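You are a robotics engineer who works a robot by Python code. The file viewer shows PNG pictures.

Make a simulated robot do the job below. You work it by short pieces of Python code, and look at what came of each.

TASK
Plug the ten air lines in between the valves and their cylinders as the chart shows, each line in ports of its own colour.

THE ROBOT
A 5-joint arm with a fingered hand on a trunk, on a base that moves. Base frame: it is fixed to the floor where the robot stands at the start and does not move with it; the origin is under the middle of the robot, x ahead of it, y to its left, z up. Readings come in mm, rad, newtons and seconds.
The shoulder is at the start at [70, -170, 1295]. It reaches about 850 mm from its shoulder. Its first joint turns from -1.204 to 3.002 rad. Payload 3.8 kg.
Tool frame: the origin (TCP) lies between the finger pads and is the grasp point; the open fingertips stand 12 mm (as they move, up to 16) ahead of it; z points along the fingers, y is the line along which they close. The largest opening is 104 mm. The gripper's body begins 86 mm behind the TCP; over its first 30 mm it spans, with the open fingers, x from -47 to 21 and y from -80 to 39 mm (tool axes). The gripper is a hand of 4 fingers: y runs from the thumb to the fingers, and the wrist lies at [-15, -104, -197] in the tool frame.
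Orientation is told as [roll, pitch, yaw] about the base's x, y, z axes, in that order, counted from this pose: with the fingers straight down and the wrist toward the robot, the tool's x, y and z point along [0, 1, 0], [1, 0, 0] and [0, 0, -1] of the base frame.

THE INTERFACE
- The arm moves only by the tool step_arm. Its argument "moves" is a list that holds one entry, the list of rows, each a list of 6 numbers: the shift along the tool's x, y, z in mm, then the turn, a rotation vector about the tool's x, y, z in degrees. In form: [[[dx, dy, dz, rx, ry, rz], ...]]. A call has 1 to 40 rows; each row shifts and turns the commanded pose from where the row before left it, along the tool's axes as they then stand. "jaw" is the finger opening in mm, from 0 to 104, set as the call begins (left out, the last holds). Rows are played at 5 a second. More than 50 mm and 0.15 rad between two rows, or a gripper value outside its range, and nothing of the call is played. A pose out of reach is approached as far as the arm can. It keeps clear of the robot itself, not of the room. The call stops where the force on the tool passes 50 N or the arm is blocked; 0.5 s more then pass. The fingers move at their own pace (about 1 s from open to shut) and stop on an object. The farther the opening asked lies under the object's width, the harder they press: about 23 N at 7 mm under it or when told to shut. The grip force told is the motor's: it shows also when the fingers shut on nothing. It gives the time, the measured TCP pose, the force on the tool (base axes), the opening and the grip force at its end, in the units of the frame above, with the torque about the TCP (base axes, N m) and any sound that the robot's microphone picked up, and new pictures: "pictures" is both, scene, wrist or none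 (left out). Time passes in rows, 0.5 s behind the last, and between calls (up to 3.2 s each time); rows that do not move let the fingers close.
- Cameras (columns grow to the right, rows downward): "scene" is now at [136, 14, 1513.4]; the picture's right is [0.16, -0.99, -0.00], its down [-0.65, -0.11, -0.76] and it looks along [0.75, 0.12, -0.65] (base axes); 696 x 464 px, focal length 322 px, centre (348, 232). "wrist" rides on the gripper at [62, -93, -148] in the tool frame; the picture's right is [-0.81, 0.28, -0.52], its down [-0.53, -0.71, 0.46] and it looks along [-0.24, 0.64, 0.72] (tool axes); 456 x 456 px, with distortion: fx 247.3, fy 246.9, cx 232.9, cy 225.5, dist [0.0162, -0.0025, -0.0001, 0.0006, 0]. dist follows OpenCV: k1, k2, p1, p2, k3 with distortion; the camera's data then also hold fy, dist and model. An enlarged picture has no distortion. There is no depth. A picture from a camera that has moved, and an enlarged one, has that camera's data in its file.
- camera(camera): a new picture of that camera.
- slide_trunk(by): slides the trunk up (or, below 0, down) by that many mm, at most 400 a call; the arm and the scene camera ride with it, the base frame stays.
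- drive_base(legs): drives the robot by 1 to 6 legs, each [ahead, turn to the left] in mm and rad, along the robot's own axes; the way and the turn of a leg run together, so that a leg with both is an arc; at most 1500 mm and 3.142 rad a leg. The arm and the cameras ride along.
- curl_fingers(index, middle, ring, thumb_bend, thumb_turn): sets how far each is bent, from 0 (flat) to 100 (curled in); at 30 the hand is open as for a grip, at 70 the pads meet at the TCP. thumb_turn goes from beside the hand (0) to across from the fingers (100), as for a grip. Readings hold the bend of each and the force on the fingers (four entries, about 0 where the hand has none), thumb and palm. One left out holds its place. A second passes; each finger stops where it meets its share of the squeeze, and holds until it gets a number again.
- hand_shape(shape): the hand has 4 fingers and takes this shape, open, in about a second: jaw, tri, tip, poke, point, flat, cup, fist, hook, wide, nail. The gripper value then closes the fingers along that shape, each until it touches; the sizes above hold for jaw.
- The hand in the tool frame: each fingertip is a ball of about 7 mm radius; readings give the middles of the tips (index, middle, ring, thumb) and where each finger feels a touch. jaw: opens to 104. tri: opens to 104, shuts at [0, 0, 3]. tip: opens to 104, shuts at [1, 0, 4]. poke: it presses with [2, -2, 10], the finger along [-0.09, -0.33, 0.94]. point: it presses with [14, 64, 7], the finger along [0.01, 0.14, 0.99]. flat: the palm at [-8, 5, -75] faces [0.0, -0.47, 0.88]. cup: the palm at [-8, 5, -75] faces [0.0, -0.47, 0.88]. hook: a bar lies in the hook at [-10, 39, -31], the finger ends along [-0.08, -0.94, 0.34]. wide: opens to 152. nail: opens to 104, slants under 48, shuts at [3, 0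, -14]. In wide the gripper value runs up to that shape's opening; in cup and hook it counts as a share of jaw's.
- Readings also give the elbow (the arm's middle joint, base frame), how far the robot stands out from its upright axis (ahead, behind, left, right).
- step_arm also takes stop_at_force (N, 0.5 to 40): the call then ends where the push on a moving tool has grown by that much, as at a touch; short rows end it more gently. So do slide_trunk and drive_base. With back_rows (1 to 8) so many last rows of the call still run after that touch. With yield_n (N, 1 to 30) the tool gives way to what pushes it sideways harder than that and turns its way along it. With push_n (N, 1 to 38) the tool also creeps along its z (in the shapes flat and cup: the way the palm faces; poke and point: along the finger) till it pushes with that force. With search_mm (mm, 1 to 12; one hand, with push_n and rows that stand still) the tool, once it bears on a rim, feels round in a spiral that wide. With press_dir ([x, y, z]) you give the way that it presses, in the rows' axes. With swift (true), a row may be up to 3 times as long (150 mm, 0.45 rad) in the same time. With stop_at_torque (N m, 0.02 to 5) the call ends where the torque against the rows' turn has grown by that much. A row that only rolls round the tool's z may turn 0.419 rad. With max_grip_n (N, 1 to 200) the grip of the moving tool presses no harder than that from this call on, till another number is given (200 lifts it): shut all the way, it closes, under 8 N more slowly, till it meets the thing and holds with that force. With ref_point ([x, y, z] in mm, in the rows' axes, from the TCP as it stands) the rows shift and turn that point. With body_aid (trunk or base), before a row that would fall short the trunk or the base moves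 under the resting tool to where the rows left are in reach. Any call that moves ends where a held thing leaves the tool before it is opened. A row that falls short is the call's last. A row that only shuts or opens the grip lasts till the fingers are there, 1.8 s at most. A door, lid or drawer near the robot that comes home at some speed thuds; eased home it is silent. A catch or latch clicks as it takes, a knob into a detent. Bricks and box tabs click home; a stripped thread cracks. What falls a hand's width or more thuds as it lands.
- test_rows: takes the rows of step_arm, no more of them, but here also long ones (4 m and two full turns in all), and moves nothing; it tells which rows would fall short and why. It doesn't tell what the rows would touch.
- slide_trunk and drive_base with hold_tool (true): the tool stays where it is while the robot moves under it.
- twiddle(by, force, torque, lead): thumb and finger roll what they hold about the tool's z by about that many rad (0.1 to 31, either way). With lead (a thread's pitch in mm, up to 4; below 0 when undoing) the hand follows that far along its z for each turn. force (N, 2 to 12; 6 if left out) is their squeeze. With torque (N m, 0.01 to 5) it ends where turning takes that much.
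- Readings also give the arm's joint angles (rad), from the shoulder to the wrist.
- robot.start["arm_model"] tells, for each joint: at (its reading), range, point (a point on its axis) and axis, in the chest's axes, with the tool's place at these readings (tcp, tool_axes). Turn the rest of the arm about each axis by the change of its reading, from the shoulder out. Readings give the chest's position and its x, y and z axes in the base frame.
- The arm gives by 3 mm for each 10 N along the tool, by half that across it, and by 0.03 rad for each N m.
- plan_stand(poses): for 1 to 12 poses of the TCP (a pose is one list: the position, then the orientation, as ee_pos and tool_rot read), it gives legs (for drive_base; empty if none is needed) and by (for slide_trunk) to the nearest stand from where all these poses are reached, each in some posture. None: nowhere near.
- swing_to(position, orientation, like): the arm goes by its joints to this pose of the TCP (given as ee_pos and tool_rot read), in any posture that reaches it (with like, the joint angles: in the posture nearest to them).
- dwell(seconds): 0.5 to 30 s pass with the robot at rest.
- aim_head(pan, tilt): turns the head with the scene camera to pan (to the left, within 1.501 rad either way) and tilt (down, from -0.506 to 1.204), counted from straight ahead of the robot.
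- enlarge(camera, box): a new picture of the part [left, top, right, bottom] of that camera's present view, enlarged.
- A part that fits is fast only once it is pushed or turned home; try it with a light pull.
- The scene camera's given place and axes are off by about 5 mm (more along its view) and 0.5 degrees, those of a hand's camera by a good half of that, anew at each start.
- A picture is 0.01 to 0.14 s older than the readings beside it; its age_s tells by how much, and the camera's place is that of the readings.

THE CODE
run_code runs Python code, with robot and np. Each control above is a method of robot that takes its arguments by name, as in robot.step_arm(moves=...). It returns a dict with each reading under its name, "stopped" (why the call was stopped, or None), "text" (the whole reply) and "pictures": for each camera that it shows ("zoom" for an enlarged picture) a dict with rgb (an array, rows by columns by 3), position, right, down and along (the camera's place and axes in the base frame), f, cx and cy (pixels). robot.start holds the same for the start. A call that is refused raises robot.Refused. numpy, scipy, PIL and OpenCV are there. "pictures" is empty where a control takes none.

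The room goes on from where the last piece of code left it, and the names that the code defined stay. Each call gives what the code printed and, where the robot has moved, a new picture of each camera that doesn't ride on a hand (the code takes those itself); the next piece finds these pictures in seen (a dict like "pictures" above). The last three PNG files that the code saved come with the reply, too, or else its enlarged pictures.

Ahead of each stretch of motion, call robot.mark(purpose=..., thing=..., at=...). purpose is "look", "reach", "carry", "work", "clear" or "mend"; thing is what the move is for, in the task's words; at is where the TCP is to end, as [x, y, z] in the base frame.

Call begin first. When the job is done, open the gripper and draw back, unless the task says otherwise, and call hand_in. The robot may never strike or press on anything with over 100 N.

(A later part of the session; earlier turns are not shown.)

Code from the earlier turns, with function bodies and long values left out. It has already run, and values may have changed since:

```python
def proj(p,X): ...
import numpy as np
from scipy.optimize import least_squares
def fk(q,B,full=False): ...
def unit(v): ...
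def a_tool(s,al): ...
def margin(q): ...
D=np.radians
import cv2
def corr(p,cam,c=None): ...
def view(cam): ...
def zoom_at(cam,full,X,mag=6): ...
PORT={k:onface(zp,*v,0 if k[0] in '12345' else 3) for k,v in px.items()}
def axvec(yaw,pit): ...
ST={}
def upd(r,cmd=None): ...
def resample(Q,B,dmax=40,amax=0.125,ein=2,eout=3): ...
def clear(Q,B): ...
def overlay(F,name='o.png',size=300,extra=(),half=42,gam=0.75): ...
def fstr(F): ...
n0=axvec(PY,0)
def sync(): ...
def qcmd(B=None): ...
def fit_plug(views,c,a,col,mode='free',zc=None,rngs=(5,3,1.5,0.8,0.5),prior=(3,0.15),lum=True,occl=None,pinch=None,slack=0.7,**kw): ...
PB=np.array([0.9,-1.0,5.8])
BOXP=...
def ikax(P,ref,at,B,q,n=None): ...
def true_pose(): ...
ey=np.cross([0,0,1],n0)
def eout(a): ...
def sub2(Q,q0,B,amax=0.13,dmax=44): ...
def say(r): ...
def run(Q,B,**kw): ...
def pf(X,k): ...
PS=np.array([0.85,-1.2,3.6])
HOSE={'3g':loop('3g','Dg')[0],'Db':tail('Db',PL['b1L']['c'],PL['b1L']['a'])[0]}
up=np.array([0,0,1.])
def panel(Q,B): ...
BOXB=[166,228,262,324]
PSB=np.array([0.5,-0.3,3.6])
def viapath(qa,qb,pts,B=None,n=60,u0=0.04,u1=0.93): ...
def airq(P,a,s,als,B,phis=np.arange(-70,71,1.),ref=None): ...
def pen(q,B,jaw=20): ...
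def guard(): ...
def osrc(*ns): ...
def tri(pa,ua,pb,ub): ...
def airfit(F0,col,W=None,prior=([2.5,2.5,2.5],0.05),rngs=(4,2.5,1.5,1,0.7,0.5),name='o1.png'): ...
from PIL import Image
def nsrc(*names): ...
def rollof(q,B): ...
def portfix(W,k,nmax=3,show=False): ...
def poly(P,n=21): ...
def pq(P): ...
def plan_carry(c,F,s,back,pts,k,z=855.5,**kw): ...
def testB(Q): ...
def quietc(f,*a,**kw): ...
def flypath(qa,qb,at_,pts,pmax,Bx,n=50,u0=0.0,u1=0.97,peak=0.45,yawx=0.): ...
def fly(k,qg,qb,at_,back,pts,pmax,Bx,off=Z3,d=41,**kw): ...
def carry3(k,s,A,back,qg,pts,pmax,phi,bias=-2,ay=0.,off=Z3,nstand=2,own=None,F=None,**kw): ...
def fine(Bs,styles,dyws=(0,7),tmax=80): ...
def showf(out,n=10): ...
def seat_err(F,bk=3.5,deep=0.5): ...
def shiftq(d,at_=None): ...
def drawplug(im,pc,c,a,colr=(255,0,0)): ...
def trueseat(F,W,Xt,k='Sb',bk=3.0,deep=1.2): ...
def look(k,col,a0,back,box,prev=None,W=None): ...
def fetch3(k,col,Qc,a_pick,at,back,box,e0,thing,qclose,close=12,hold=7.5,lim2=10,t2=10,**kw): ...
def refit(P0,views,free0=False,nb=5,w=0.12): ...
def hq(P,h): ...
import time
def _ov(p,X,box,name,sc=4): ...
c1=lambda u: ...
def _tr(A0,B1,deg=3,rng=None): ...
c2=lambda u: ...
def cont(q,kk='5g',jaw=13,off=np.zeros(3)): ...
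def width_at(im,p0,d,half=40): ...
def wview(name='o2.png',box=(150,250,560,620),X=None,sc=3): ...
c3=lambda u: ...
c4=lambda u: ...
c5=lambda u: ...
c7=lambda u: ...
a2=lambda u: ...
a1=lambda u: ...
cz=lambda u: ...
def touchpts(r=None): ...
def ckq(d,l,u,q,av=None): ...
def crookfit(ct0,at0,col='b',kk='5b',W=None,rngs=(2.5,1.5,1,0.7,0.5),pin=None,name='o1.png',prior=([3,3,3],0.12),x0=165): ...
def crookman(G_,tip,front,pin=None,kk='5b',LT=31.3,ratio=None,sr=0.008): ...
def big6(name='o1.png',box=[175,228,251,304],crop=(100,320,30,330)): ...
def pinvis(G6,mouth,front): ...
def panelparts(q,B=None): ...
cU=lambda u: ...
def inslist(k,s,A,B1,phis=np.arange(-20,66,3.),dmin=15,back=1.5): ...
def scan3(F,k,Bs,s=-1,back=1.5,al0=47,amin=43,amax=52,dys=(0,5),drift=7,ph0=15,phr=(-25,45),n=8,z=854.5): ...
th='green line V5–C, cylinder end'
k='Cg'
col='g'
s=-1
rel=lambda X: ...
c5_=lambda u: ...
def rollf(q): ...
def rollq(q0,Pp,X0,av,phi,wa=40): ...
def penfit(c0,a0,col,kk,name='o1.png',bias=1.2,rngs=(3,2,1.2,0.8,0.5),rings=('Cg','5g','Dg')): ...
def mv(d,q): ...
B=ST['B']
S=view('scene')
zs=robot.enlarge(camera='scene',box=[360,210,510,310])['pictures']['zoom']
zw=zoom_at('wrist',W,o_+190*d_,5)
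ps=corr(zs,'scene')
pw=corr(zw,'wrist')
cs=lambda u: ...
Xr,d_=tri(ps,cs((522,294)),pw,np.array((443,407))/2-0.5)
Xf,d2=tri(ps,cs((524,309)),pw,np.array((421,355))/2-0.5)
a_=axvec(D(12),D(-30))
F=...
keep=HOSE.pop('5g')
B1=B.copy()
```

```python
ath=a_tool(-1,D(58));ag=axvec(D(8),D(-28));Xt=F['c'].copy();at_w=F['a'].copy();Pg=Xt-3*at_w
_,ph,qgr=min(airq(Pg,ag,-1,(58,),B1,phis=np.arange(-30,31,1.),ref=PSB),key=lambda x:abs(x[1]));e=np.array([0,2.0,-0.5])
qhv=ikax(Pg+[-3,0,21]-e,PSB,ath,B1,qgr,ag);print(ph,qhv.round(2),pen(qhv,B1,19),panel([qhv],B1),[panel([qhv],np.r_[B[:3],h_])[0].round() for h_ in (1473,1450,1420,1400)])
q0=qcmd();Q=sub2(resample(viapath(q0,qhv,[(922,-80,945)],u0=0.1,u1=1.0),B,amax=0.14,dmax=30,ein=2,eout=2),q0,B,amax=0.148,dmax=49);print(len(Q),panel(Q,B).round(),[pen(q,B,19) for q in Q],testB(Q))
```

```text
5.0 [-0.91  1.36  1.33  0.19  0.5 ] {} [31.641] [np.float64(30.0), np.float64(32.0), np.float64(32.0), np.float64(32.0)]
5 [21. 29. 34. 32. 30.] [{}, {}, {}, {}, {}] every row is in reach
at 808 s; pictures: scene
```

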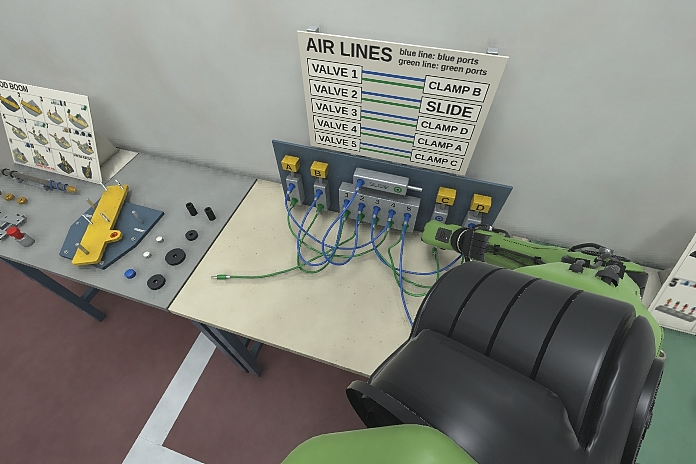

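```python
print(clear([qhv],B1));robot.mark(purpose='mend',thing='fallen green plug of line V5–C',at=fk(qhv,B1)[0].round().tolist());r=run(Q,B,jaw=19)
if r['stopped'] and 'left the tool' in r['stopped']: sync();r=run(sub2(Q,qcmd(),B,amax=0.148,dmax=49),B,jaw=19)
if not r['stopped']:
    r=robot.slide_trunk(by=float(1380-ST['B'][3]));upd(r);say(r);sync();B=ST['B'];print(B)
    W=true_pose();v,n=portfix(W,'Cb',show=True);pW8=wview(box=(0,0,684,684),sc=1,name='o2.png');F3=airfit(dict(c=Xt+v,a=at_w),'g',W=W,rngs=(4,2.5,1.5,1,0.7,0.5),prior=([3,3,3],0.05));G3,d=trueseat(F3,W,Xt,k='Cb',bk=3,deep=0.3)
```

```text
(array([28.337]), array([31.641]), array([463.914]))
  t 809.9 F [-0.9 -0.1 -0.1] w 19.3 g 0.1 stop None heard None
  t 811.5 F [ 0.3  0.  -0.3] w 19.3 g 0.0 stop None heard None
   sync: meas-cmd [ 1.2 -0.3 -0. ] [2. 1. 4.]
[ 234.4   -118.5      1.183 1380.1  ]
   portfix [0. 0. 0.] []
c [925.  -88.  867.3] yaw 9.4 pit -28.7 n [65] med [0.05] moved [-0.9 -1.4 -0.3] tip z 852.4 e [-1.1  1.7 -0.7] | alpha 58.5 out 16.1 along 14.9 y 3.6 ay 1.1
   shift 0.9 miss 1.4   seat error out 18.2 along 14.3 y 3.0
at 812 s; pictures: scene, o2.png, o1.png
```

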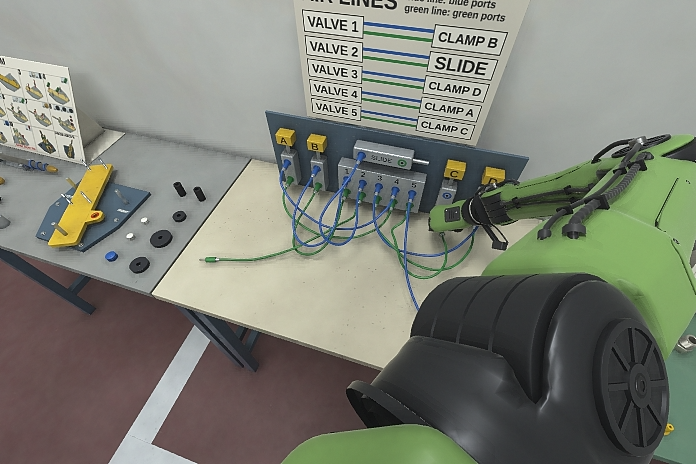

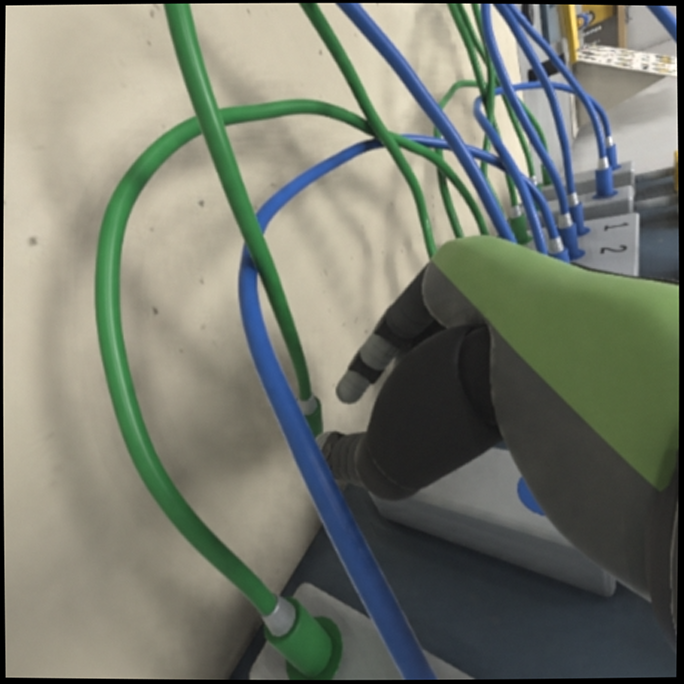

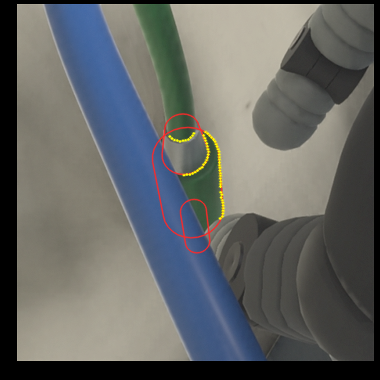

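```python
q1=shiftq(d);qm=shiftq(d*0.6+1.0*eout(ath)*0);q0=qcmd();Q=np.array([shiftq(d*0.35),shiftq(d*0.75),q1]);print(pen(q1,B,19),panel([q1],B),rollof(q1,B))
robot.mark(purpose='mend',thing='fallen green plug of line V5–C: grip its body',at=fk(q1,B)[0].round().tolist());r=run(Q,B,stop_at_force=5);print(r['fingertips'],r['finger forces'])
W=true_pose();pW8=wview(box=(0,0,684,684),sc=1,name='o2.png');F4=airfit(dict(c=F3['c'],a=at_w),'g',W=W,rngs=(3,2,1.5,1,0.7,0.5),prior=([2,2,2],0.02));G4,d=trueseat(F4,W,Xt,k='Cb',bk=3,deep=0.3)
zs=robot.enlarge(camera='scene',box=[412,210,472,250])['pictures']['zoom'];Image.fromarray(zs['rgb']).resize((1044,696),Image.LANCZOS).save('o3.png')
```

```text
{'3g': 9, '3b': -4} [25.404] 2.0
  t 813.0 F [-0.7  0.   0.2] w 19.3 g 0.2 stop None heard None
[[0.3, 16.1, 4.1], [-8.1, -2.8, -47.2], [-25.3, -7.0, -56.1], [0.1, -16.7, 2.6]] [0.0, 0.0, 0.0, 0.1, 0.0, 0.0]
c [926.4 -89.  866.8] yaw 10.1 pit -27.8 n [69] med [0.09] moved [ 1.4 -1.  -0.5] tip z 852.3 e [-0.6  0.9 -1.3] | alpha 57.7 out -2.6 along 1.3 y 0.3 ay 1.8
   shift 0.5 miss 2.5   seat error out -0.6 along 0.4 y -0.2
at 813 s; pictures: scene, o2.png, o1.png, o3.png
```

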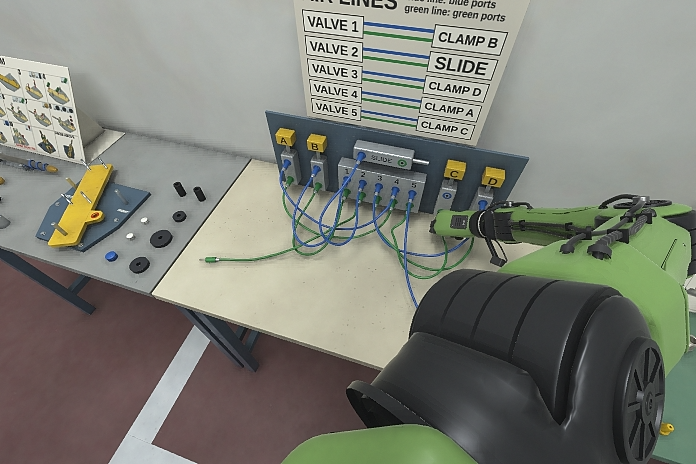

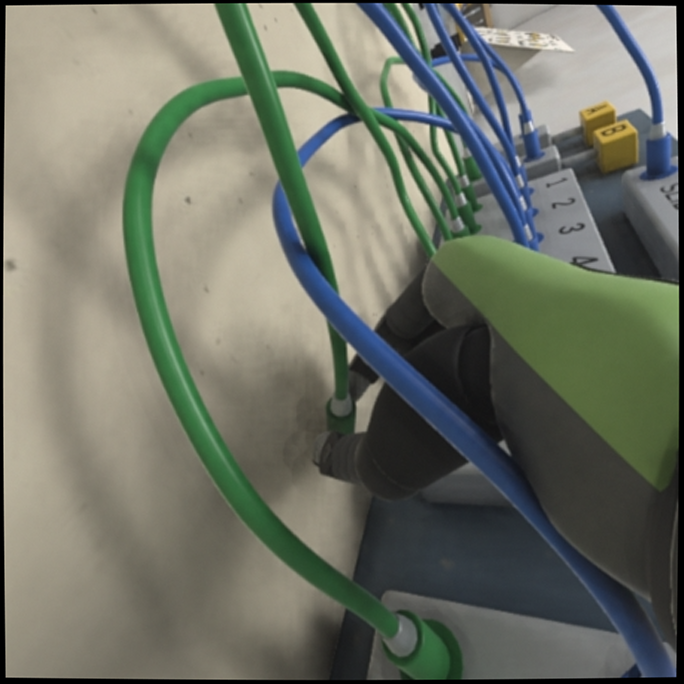

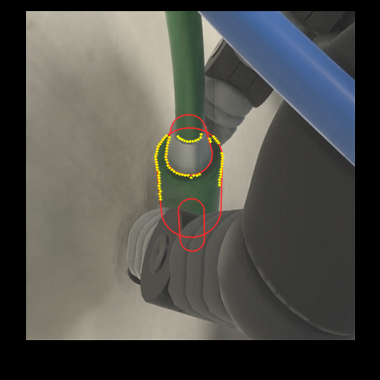

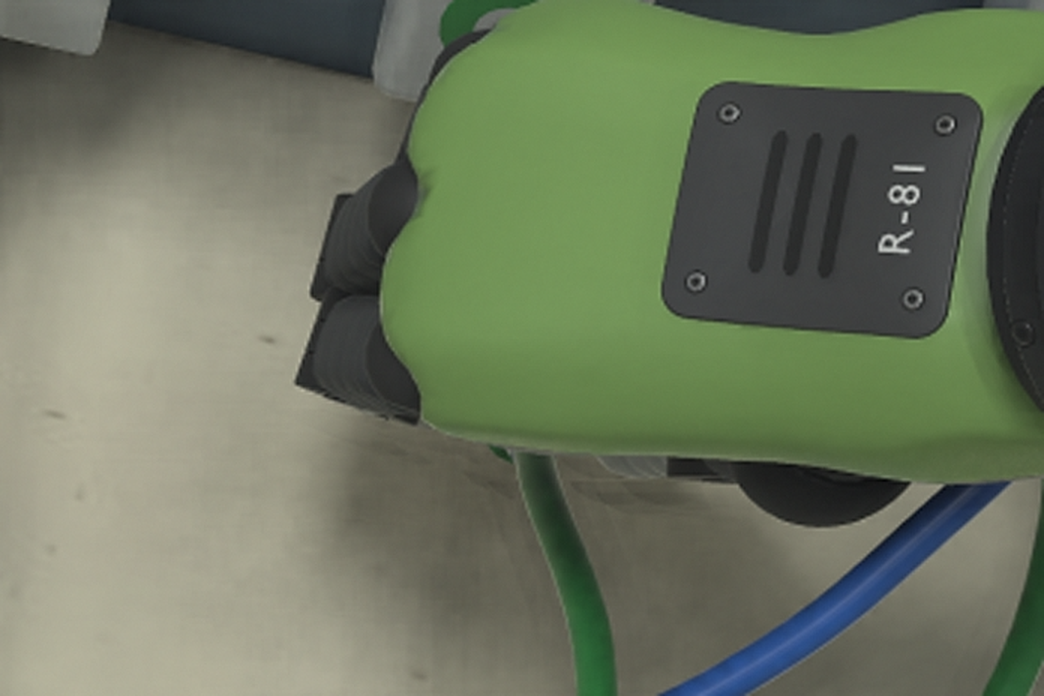

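```python
from scipy.ndimage import map_coordinates
def ringpts(z,kk,v0,rad=11.3,rng=3.0,cam='wrist'):
    pc=corr(z,cam);im=z['rgb'].astype(float);th_=np.linspace(0,2*np.pi,72,endpoint=False);ts=np.arange(-rng,rng+.01,0.1);o=[];col_=kk[1]
    for t in th_:
        d=np.cos(t)*ey+np.sin(t)*up;u=proj(pc,PORT[kk]+v0+(rad+ts[:,None])*d)
        if u.min()<2 or u[:,0].max()>im.shape[1]-3 or u[:,1].max()>im.shape[0]-3: continue
        c=np.stack([map_coordinates(im[:,:,i],[u[:,1],u[:,0]],order=1) for i in range(3)],1);sm=c.sum(1)+1
        h=((c[:,1]-(c[:,0]+c[:,2])/2) if col_=='g' else (c[:,2]-c[:,0]))/sm;thr=0.06 if col_=='g' else 0.1;m=h>thr;idx=np.where(m[:-1]&~m[1:])[0]
        for i in idx:
            if i>=8 and i+12<len(ts) and m[i-7:i+1].all() and (np.abs(h[i+6:i+12])<0.035).all() and sm[i+6:i+12].min()>0.95*sm[i-7:i-2].mean() and sm[i+6:i+12].min()>200:
                mid=(h[i-6:i-2].mean()+h[i+6:i+12].mean())/2;j=i-6+np.argmax(h[i-6:i+12]<mid);o.append((t,u[j-1]+(u[j]-u[j-1])*(h[j-1]-mid)/(h[j-1]-h[j]+1e-9)));break
    return pc,o
def ringfix(W,keys,v0=np.zeros(3),name=None,cam='wrist',rad=11.25):
    Z=[];v=v0.copy()
    for kk in keys:
        pc=corr(W,cam);u=proj(pc,PORT[kk][None])[0]
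        if (PORT[kk]-pc['position'])@pc['along']>40 and 10<u[0]<W['rgb'].shape[1]-10 and 10<u[1]<W['rgb'].shape[0]-10: Z.append((kk,zoom_at(cam,W,PORT[kk],5)))
    for rng in (3.5,2.0):
        D_=[(kk,)+ringpts(z,kk,v,rad,rng,cam) for kk,z in Z]
        def f(x):
            o=[]
            for kk,pc,pts in D_:
                if len(pts)<5: continue
                for t,u in pts:
                    d=np.cos(t)*ey+np.sin(t)*up;tg=-np.sin(t)*ey+np.cos(t)*up;P=proj(pc,np.array([PORT[kk]+x+rad*d,PORT[kk]+x+rad*d+tg]));T=unit(P[1]-P[0]);o.append(((u-P[0])@[-T[1],T[0]])*((PORT[kk]-pc['position'])@pc['along'])/pc['f']/(0.25 if kk==keys[0] else 0.6))
            return np.r_[o,x/1.5]
        s_=least_squares(f,v,loss='soft_l1');v=s_.x
    n=[(kk,len(p_)) for kk,_,p_ in D_];sd_=np.sqrt(np.diag(np.linalg.inv(s_.jac.T@s_.jac)));print('   ringfix',v.round(1),sd_.round(1),n)
    if name and Z:
        T=[]
        for (kk,z),(_,pc,pts) in list(zip(Z,D_))[:3]:
            im=np.clip((z['rgb']/170.)**0.7*255,0,255).astype(np.uint8).copy();th_=np.linspace(0,2*np.pi,50)[:,None]
            for u in proj(pc,PORT[kk]+v+rad*(np.cos(th_)*ey+np.sin(th_)*up)): cv2.circle(im,(int(u[0]+.5),int(u[1]+.5)),1,(255,0,0),-1)
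            for t,u in pts: cv2.circle(im,(int(u[0]+.5),int(u[1]+.5)),1,(255,255,0),-1)
            T.append(im)
        Image.fromarray(np.concatenate(T,1)).save(name)
    return v,sum(x[1] for x in n if x[1]>=5)
t0=time.time();v,n=ringfix(W,['Dg','Sb','Sg','Cg','Cb','4b','1b'],name='o1.png');print(time.time()-t0)
S=view('scene');ringfix(S,['Cb','Sg','Db'],name='o2.png',cam='scene')
```

```text
ringfix [ 0.5 -0.2 -0.8] [0.1 0.1 0.1] [('Dg', 28), ('Sb', 31), ('Cg', 0), ('Cb', 0), ('4b', 0), ('1b', 12)]
4.981112241744995
   ringfix [-0.9  0.1  0.4] [0.4 0.  0.4] [('Cb', 58), ('Sg', 72), ('Db', 23)]
at 813 s; pictures: o1.png
```

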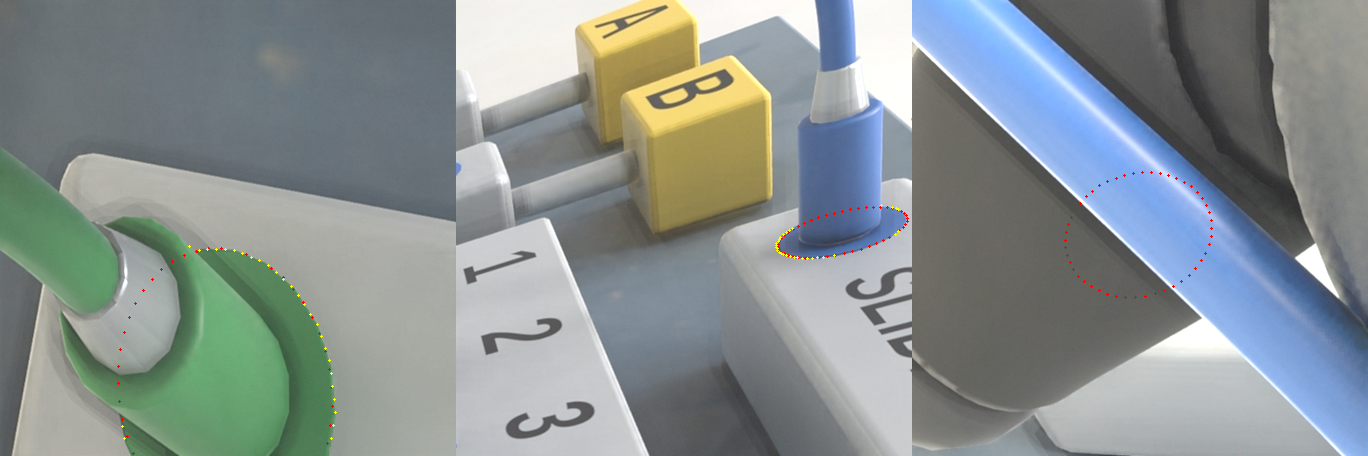

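```python
import time
guard()
nsrc('carry3','fetch3')
```

```text
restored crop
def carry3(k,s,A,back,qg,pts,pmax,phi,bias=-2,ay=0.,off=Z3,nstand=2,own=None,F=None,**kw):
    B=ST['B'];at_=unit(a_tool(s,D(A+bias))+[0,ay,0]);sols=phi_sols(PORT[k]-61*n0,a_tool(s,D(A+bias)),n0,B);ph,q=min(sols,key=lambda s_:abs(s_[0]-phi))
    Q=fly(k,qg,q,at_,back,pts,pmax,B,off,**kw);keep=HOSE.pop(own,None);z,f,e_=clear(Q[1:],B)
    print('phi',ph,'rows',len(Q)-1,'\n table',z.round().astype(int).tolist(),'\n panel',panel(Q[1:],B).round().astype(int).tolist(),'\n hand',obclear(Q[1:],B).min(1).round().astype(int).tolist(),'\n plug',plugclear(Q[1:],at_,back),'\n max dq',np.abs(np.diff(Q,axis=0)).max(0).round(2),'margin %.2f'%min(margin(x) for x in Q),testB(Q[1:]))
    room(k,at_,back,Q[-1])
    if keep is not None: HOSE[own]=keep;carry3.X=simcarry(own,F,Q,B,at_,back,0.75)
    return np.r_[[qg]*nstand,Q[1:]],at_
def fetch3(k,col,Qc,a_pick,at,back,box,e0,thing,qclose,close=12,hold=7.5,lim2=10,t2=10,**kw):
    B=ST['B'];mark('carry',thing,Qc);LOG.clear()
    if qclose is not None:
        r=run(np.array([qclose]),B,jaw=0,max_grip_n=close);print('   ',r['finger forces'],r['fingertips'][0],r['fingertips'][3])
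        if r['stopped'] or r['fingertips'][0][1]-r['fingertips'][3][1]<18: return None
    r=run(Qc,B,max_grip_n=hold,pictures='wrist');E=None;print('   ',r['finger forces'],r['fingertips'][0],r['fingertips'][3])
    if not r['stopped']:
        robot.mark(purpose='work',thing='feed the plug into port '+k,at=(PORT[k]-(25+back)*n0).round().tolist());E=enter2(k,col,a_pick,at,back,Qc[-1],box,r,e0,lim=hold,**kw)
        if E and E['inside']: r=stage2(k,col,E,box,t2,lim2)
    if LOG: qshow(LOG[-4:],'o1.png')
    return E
at 813 s; pictures: none, as the robot has not moved
```

```python
nsrc('enter2','stage2','fly','penfit')
```

```text
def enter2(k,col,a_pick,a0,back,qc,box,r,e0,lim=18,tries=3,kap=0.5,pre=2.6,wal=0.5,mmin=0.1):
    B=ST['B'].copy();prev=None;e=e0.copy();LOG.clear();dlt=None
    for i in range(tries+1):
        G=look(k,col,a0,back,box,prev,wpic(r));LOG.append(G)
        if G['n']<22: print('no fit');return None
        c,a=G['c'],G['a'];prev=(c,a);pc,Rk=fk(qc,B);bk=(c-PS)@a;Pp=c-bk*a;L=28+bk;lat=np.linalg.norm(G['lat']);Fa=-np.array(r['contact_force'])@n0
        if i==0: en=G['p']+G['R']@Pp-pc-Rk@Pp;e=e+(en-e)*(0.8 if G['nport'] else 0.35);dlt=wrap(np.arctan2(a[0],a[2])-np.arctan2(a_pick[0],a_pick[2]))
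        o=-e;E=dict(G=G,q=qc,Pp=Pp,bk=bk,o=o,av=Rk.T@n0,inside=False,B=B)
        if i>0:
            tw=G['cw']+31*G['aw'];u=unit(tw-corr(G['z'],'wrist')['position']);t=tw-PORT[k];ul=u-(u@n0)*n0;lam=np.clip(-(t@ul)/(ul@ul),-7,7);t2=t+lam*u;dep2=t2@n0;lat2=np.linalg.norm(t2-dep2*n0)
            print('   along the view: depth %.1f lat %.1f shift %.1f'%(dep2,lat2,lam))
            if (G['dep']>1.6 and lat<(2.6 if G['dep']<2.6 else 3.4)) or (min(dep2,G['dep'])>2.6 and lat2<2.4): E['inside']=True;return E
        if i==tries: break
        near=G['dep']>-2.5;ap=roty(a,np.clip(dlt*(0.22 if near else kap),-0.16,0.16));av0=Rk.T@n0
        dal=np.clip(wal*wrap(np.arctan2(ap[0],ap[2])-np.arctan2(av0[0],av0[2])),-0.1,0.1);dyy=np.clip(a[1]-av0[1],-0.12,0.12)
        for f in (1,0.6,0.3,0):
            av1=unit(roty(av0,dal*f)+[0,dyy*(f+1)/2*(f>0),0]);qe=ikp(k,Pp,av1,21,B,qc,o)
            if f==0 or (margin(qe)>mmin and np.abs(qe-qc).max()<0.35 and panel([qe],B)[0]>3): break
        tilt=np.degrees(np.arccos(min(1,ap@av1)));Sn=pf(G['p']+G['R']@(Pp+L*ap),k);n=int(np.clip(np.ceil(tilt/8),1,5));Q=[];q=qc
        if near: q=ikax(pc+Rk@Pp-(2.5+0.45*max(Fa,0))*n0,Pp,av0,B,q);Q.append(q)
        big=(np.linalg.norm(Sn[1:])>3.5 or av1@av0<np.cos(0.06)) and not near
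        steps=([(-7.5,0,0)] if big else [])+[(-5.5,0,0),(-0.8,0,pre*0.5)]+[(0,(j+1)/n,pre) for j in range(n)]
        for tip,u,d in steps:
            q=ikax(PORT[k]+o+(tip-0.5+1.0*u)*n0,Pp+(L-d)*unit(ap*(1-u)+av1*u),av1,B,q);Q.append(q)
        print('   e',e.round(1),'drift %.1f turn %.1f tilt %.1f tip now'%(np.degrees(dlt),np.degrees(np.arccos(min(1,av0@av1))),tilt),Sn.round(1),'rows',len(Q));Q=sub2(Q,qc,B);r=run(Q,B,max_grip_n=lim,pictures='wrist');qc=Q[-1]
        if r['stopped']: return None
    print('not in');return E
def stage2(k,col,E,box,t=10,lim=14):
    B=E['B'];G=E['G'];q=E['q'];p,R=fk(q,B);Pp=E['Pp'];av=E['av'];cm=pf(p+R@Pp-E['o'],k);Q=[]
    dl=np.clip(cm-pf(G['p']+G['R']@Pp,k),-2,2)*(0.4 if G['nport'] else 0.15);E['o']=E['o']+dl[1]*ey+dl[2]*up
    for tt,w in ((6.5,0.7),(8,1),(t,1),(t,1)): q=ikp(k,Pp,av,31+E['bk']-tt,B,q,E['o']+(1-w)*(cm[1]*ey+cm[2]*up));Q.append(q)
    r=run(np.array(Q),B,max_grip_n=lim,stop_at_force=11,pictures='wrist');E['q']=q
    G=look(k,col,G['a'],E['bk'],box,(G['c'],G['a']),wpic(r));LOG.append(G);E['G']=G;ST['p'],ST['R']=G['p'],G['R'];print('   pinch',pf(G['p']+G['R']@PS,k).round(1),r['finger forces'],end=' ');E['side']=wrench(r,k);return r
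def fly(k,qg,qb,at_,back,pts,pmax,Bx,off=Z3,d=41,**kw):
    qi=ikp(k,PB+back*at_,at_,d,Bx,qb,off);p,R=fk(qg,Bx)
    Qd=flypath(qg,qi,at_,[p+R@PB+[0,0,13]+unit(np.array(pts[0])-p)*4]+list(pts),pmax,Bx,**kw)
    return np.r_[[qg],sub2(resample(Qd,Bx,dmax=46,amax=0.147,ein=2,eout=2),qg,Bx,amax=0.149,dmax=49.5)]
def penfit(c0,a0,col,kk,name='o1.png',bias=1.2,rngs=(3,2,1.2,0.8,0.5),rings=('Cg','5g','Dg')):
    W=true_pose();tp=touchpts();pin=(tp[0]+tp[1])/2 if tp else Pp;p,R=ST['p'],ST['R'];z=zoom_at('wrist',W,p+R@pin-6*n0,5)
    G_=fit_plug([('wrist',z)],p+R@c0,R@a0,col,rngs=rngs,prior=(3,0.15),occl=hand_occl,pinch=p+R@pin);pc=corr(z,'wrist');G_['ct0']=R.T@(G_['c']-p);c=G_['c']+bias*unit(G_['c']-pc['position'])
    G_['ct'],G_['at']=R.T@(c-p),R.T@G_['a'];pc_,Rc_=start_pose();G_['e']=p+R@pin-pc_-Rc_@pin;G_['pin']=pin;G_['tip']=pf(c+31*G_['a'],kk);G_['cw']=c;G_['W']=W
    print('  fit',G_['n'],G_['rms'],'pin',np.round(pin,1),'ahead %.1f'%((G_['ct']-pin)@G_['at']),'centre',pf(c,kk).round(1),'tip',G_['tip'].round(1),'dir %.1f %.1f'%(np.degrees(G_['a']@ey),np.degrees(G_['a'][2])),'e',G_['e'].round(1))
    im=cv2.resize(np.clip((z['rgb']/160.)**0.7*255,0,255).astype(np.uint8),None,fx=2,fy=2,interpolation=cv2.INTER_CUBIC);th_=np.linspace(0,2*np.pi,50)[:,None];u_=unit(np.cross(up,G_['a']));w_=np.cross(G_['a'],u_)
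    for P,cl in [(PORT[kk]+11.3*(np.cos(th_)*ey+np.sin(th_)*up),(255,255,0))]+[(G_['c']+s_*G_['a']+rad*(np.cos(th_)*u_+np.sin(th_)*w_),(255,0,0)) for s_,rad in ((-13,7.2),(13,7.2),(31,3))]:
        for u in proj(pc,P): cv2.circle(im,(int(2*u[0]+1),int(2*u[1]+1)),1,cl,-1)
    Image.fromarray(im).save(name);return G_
at 813 s; pictures: none, as the robot has not moved
```

```python
nsrc('look','ringfix','run','press','pull','nudge','easeq','room','wview','a_tool','phi_sols')
```

```text
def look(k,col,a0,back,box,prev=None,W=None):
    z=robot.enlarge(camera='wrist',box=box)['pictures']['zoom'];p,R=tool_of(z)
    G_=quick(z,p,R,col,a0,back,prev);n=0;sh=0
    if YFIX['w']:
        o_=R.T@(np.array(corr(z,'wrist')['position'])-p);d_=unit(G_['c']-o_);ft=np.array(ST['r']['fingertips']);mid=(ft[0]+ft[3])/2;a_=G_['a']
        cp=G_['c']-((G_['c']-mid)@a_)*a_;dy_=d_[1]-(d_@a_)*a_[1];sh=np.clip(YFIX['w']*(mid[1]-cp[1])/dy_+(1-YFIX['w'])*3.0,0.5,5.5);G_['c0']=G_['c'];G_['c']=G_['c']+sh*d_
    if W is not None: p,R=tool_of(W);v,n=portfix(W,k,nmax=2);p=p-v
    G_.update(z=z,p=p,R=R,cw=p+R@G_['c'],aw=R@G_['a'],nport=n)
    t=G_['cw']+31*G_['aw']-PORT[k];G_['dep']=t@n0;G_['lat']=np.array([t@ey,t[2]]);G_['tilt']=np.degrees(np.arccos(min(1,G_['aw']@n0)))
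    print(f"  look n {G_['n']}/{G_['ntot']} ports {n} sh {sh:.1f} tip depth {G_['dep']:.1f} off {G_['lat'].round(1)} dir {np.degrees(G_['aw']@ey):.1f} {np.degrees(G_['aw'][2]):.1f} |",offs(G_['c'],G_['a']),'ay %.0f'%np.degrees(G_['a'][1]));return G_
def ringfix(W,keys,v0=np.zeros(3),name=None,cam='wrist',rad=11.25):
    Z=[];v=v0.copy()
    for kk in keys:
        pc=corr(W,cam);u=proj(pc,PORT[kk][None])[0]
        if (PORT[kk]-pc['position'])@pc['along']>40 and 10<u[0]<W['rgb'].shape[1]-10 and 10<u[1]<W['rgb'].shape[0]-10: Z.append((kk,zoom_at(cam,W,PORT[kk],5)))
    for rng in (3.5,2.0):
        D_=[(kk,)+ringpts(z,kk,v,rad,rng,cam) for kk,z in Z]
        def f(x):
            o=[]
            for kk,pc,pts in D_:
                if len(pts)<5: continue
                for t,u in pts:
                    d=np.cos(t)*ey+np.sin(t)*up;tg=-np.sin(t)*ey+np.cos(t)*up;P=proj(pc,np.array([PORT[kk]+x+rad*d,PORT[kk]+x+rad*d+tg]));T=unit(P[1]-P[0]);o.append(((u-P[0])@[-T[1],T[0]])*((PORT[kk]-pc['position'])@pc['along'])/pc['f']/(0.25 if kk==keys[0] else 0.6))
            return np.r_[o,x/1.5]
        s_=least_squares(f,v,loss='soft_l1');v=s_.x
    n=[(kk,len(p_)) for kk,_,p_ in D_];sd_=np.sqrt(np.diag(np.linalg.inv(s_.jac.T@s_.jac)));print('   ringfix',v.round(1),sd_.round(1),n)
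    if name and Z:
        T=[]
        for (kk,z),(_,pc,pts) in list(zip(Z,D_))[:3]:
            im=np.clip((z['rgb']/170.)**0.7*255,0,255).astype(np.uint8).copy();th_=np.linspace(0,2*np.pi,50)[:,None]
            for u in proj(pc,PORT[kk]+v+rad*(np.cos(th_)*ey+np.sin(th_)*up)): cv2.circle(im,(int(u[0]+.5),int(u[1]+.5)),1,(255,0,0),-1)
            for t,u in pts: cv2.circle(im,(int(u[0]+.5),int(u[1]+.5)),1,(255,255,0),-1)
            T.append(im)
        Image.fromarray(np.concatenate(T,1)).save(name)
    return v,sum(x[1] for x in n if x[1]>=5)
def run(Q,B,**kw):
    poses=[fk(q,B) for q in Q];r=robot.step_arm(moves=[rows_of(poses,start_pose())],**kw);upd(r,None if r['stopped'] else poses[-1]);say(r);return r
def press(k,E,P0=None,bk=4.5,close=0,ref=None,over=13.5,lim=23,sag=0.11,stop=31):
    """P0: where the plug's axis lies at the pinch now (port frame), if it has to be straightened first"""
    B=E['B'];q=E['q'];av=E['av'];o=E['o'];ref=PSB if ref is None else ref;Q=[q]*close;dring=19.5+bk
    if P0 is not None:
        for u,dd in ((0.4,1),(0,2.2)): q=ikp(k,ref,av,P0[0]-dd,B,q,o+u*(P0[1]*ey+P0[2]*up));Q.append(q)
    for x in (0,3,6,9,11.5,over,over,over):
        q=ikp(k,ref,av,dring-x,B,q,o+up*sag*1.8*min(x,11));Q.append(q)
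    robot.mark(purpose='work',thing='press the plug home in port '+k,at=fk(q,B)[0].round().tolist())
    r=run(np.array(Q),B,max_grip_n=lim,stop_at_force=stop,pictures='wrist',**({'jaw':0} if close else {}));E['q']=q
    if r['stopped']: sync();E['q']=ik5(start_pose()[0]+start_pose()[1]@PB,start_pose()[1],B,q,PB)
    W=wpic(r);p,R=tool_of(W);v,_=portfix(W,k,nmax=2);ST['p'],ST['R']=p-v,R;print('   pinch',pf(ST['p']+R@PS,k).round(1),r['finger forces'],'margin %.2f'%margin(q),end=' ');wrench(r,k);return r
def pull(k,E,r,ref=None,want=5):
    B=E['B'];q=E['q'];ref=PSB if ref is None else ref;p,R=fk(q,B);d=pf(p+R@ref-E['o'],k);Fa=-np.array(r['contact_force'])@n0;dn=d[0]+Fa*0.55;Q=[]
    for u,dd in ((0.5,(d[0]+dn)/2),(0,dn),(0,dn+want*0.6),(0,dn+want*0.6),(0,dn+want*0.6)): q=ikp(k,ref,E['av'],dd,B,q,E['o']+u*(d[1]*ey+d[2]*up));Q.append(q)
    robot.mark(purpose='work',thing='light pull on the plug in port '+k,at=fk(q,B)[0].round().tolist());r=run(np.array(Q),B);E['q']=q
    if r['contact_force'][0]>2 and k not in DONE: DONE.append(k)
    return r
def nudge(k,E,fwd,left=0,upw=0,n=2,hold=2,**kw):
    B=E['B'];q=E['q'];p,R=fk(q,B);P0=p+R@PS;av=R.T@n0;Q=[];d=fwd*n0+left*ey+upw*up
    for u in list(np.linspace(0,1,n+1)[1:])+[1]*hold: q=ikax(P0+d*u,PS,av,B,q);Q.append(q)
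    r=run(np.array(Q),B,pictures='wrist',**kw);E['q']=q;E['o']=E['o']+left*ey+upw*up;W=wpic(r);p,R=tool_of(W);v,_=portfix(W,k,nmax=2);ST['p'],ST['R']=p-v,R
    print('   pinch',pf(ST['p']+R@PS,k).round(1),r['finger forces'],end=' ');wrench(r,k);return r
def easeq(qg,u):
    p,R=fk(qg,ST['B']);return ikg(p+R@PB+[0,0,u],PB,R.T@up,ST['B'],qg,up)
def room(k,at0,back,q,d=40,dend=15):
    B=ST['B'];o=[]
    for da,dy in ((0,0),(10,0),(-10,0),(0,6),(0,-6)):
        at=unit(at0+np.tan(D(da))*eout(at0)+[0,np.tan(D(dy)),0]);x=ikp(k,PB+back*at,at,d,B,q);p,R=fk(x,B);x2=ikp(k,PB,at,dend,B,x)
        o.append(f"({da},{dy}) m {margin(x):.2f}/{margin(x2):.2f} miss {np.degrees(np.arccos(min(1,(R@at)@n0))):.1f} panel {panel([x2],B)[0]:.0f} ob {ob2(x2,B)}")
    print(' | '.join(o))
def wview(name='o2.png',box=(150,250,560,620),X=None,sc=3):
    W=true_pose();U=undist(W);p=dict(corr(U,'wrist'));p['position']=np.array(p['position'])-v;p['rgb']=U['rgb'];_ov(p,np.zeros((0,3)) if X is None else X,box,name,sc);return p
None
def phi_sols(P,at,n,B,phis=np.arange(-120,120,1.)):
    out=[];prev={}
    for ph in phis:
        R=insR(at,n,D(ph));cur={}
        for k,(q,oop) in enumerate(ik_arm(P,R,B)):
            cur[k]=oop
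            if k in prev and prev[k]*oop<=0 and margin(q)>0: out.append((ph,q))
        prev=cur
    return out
at 813 s; pictures: none, as the robot has not moved
```

```python
B=ST['B'];print(B,ST.keys());r=ST['r'];print(r['text'][-1500:])
pw=robot.camera(camera='wrist')['pictures']['wrist'];ps=robot.camera(camera='scene')['pictures']['scene']
Image.fromarray(cv2.resize(pw['rgb'],None,fx=2,fy=2,interpolation=cv2.INTER_CUBIC)).save('o1.png')
Image.fromarray(cv2.resize(ps['rgb'],None,fx=2,fy=2,interpolation=cv2.INTER_CUBIC)).save('o2.png')
ks=None
print(k,col,s,th,e,Xt,at_w,ath)
```

```text
[ 234.9   -118.2      1.183 1380.1  ] dict_keys(['r', 'B', 'q', 'p', 'R', 'cmd'])
clock: 813.0
ee_pos: [921.9, -89.4, 872.7]
tool_rot: [-0.52, -0.038, 1.691]
contact_force: [-0.7, 0.0, 0.2]
torque: [-0.03, 0.01, 0.0]
gripper_width: 19.3
grasp_force: 0.2
shape: tip
bend: [63.0, 93.0, 95.0, 63.0, 100.0]
finger forces: [0.0, 0.0, 0.0, 0.1, 0.0, 0.0]
fingertips: [[0.3, 16.1, 4.1], [-8.1, -2.8, -47.2], [-25.3, -7.0, -56.1], [0.1, -16.7, 2.6]]
joint angles: [-0.716, 1.138, 0.0, 1.155, 0.0, 0.368, 0.442]
elbow: [678.9, -297.9, 1252.8]
joints allow a turn about the tool's z of: [0.0, 0.0]
trunk travel left (down, up): [-834.0, 106.0]
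robot x, y, heading: [234.2, -113.9, 1.181]
stands out: [324.0, 272.0, 309.0, 660.0]
chest position: [234.9, -118.2, 1380.1]
chest axes: [[0.3777, 0.9259, -0.0002], [-0.9259, 0.3777, 0.0003], [0.0003, 0.0001, 1.0]]
head pan, tilt: [-0.819, 0.92]
Cg g -1 green line V5–C, cylinder end [ 0.   2.  -0.5] [925.879 -86.63  867.641] [ 0.869  0.147 -0.472] [-0.53   0.     0.848]
at 813 s; pictures: o1.png, o2.png
```

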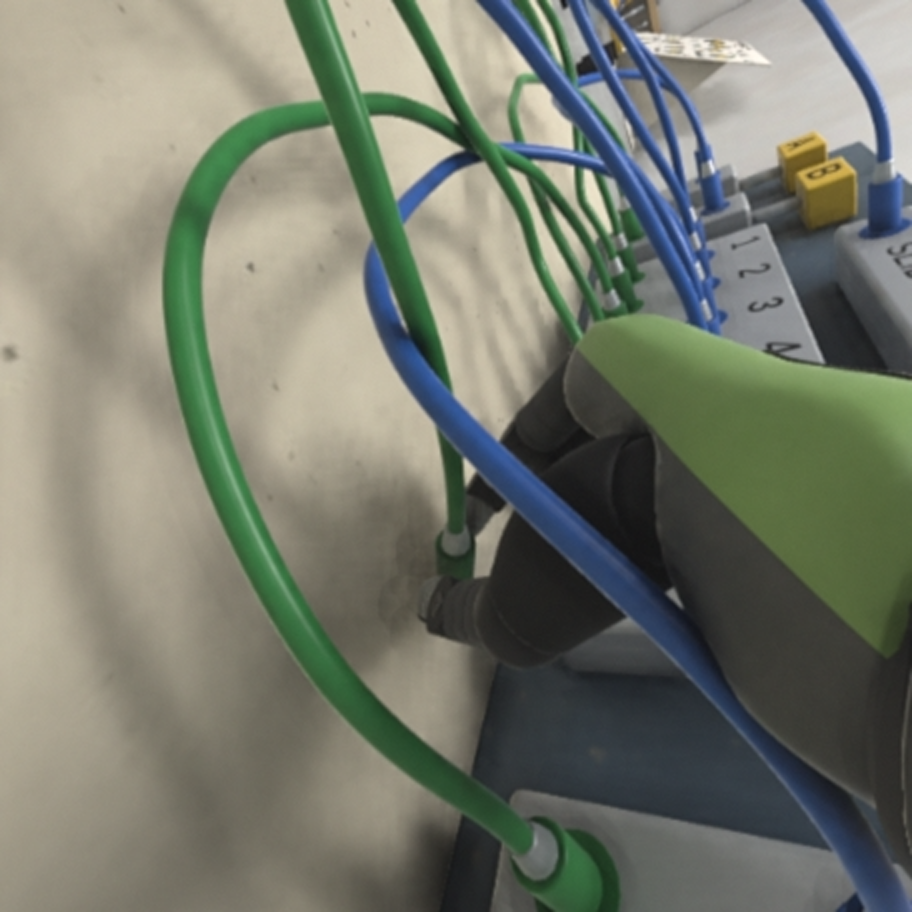

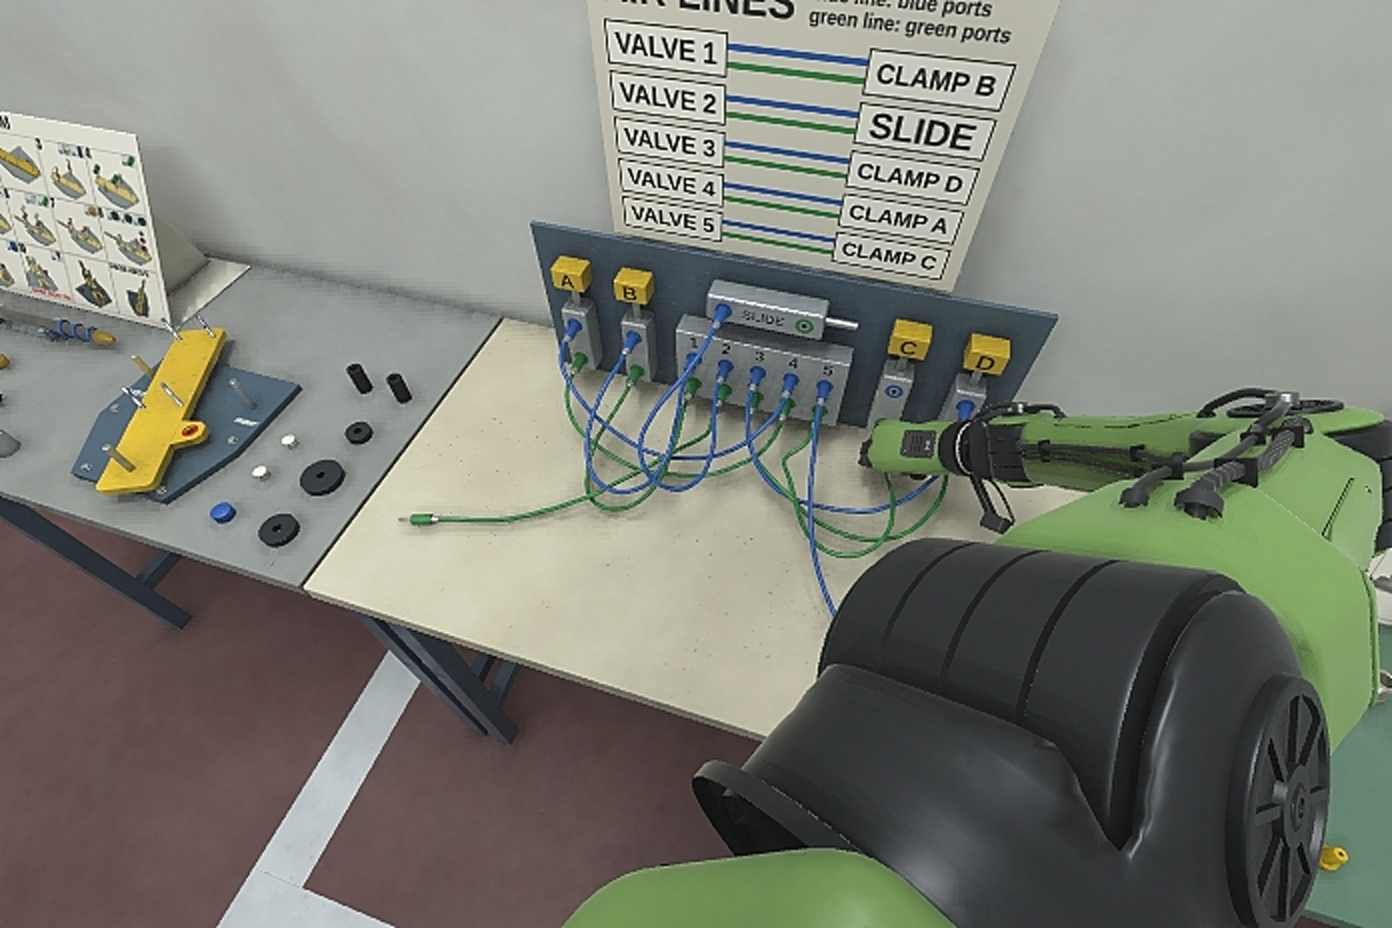

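```python
nsrc('flypath','ikp','ikax','resample','sub2','a_tool','quick','offs','wrench','say','touchpts','qcmd','true_pose','portfix')
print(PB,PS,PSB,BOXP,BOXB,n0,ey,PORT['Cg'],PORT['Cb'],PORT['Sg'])
```

```text
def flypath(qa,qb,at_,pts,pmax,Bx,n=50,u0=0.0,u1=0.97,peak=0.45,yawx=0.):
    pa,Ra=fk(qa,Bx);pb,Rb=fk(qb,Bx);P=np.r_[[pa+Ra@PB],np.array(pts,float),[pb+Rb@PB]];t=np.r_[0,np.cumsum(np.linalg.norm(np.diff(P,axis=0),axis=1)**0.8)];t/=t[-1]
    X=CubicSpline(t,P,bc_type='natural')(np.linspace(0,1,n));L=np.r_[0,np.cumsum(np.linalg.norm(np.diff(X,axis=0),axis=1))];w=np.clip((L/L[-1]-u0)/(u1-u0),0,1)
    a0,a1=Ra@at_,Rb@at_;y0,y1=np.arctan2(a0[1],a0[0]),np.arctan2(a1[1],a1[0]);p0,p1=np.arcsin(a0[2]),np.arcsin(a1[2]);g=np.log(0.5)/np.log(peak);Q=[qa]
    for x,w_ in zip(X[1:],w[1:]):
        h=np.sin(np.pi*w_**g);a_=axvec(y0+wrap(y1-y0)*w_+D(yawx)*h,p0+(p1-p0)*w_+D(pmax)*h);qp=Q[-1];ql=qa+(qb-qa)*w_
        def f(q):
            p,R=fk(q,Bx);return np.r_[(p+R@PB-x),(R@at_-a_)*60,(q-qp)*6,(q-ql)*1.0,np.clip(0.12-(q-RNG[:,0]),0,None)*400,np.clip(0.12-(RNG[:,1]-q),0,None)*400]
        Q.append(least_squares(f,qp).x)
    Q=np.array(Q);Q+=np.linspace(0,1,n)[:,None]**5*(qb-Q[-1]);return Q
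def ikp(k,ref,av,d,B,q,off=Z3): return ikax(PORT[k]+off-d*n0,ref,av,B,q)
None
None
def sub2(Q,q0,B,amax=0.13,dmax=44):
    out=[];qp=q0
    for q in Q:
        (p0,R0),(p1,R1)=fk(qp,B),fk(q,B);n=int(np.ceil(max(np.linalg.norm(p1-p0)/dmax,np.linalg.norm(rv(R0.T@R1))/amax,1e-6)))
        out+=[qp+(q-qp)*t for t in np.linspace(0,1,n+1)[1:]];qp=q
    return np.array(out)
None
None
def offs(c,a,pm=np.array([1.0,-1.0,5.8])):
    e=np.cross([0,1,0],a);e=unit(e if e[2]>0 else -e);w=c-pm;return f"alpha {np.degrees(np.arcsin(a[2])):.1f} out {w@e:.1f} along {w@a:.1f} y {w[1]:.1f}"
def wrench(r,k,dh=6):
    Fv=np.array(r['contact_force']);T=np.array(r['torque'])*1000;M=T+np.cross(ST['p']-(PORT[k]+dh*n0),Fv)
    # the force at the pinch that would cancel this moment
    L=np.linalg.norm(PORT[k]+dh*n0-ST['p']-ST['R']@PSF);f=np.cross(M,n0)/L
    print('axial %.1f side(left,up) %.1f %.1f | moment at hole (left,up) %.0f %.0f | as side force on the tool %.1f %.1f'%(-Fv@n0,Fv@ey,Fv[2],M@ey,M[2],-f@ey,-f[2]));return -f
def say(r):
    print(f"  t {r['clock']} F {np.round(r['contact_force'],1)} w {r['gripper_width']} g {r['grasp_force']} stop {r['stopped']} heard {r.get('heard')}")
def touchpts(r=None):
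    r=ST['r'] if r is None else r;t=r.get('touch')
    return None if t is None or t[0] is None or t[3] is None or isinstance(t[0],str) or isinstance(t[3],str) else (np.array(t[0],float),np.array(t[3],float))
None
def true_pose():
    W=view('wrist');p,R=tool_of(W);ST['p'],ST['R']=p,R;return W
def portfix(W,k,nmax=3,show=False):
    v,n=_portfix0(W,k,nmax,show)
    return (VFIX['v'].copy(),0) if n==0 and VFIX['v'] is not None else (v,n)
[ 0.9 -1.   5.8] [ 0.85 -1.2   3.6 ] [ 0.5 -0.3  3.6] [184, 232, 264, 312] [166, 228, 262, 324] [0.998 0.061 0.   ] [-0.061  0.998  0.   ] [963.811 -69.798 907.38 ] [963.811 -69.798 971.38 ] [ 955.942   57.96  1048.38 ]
at 813 s; pictures: none, as the robot has not moved
```

```python
nsrc('grep','show')
import inspect
osrc('ikax');osrc('a_tool');osrc('quick');osrc('resample');osrc('qcmd');osrc('ik5');osrc('eout')
```

```text
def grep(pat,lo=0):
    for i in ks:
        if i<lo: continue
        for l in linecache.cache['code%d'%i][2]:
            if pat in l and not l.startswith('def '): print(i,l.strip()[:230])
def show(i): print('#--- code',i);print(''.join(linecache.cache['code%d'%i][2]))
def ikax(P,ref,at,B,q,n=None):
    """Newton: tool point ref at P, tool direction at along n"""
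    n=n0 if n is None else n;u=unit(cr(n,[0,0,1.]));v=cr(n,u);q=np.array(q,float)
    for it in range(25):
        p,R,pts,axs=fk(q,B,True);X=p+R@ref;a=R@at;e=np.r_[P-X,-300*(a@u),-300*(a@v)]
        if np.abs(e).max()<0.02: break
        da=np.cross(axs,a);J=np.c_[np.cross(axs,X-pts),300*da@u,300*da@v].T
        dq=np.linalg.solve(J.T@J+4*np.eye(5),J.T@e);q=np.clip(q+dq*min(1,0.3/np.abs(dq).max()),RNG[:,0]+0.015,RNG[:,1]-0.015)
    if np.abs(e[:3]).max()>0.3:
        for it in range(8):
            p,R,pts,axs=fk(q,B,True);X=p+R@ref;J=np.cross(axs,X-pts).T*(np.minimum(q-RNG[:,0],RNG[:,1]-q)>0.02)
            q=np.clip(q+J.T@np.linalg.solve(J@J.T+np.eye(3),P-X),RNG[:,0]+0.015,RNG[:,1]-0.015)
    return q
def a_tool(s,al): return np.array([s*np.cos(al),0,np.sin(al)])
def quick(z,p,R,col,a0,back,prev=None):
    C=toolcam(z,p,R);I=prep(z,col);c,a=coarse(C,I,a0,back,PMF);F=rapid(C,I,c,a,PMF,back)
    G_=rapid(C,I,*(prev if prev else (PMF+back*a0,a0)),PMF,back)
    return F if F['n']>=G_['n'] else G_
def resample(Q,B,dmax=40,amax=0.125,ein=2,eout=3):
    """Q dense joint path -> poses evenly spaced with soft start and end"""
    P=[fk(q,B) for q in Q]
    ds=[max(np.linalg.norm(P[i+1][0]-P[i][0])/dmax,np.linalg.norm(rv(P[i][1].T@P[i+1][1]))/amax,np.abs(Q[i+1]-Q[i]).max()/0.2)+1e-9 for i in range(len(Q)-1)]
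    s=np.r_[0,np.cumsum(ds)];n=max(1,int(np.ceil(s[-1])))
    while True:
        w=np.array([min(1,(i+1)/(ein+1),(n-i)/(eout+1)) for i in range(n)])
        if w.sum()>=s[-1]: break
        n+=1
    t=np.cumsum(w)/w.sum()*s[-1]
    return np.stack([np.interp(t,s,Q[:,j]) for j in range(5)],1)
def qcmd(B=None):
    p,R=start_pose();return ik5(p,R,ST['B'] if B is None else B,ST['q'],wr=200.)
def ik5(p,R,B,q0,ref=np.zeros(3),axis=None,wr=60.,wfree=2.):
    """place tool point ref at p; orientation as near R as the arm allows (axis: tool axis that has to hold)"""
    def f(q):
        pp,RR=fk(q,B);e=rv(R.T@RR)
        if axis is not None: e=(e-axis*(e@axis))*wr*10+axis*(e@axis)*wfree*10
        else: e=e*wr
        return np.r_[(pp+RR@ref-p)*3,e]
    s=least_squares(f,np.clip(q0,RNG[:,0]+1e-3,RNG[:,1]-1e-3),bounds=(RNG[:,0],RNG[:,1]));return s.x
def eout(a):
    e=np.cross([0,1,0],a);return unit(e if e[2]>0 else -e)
at 813 s; pictures: none, as the robot has not moved
```

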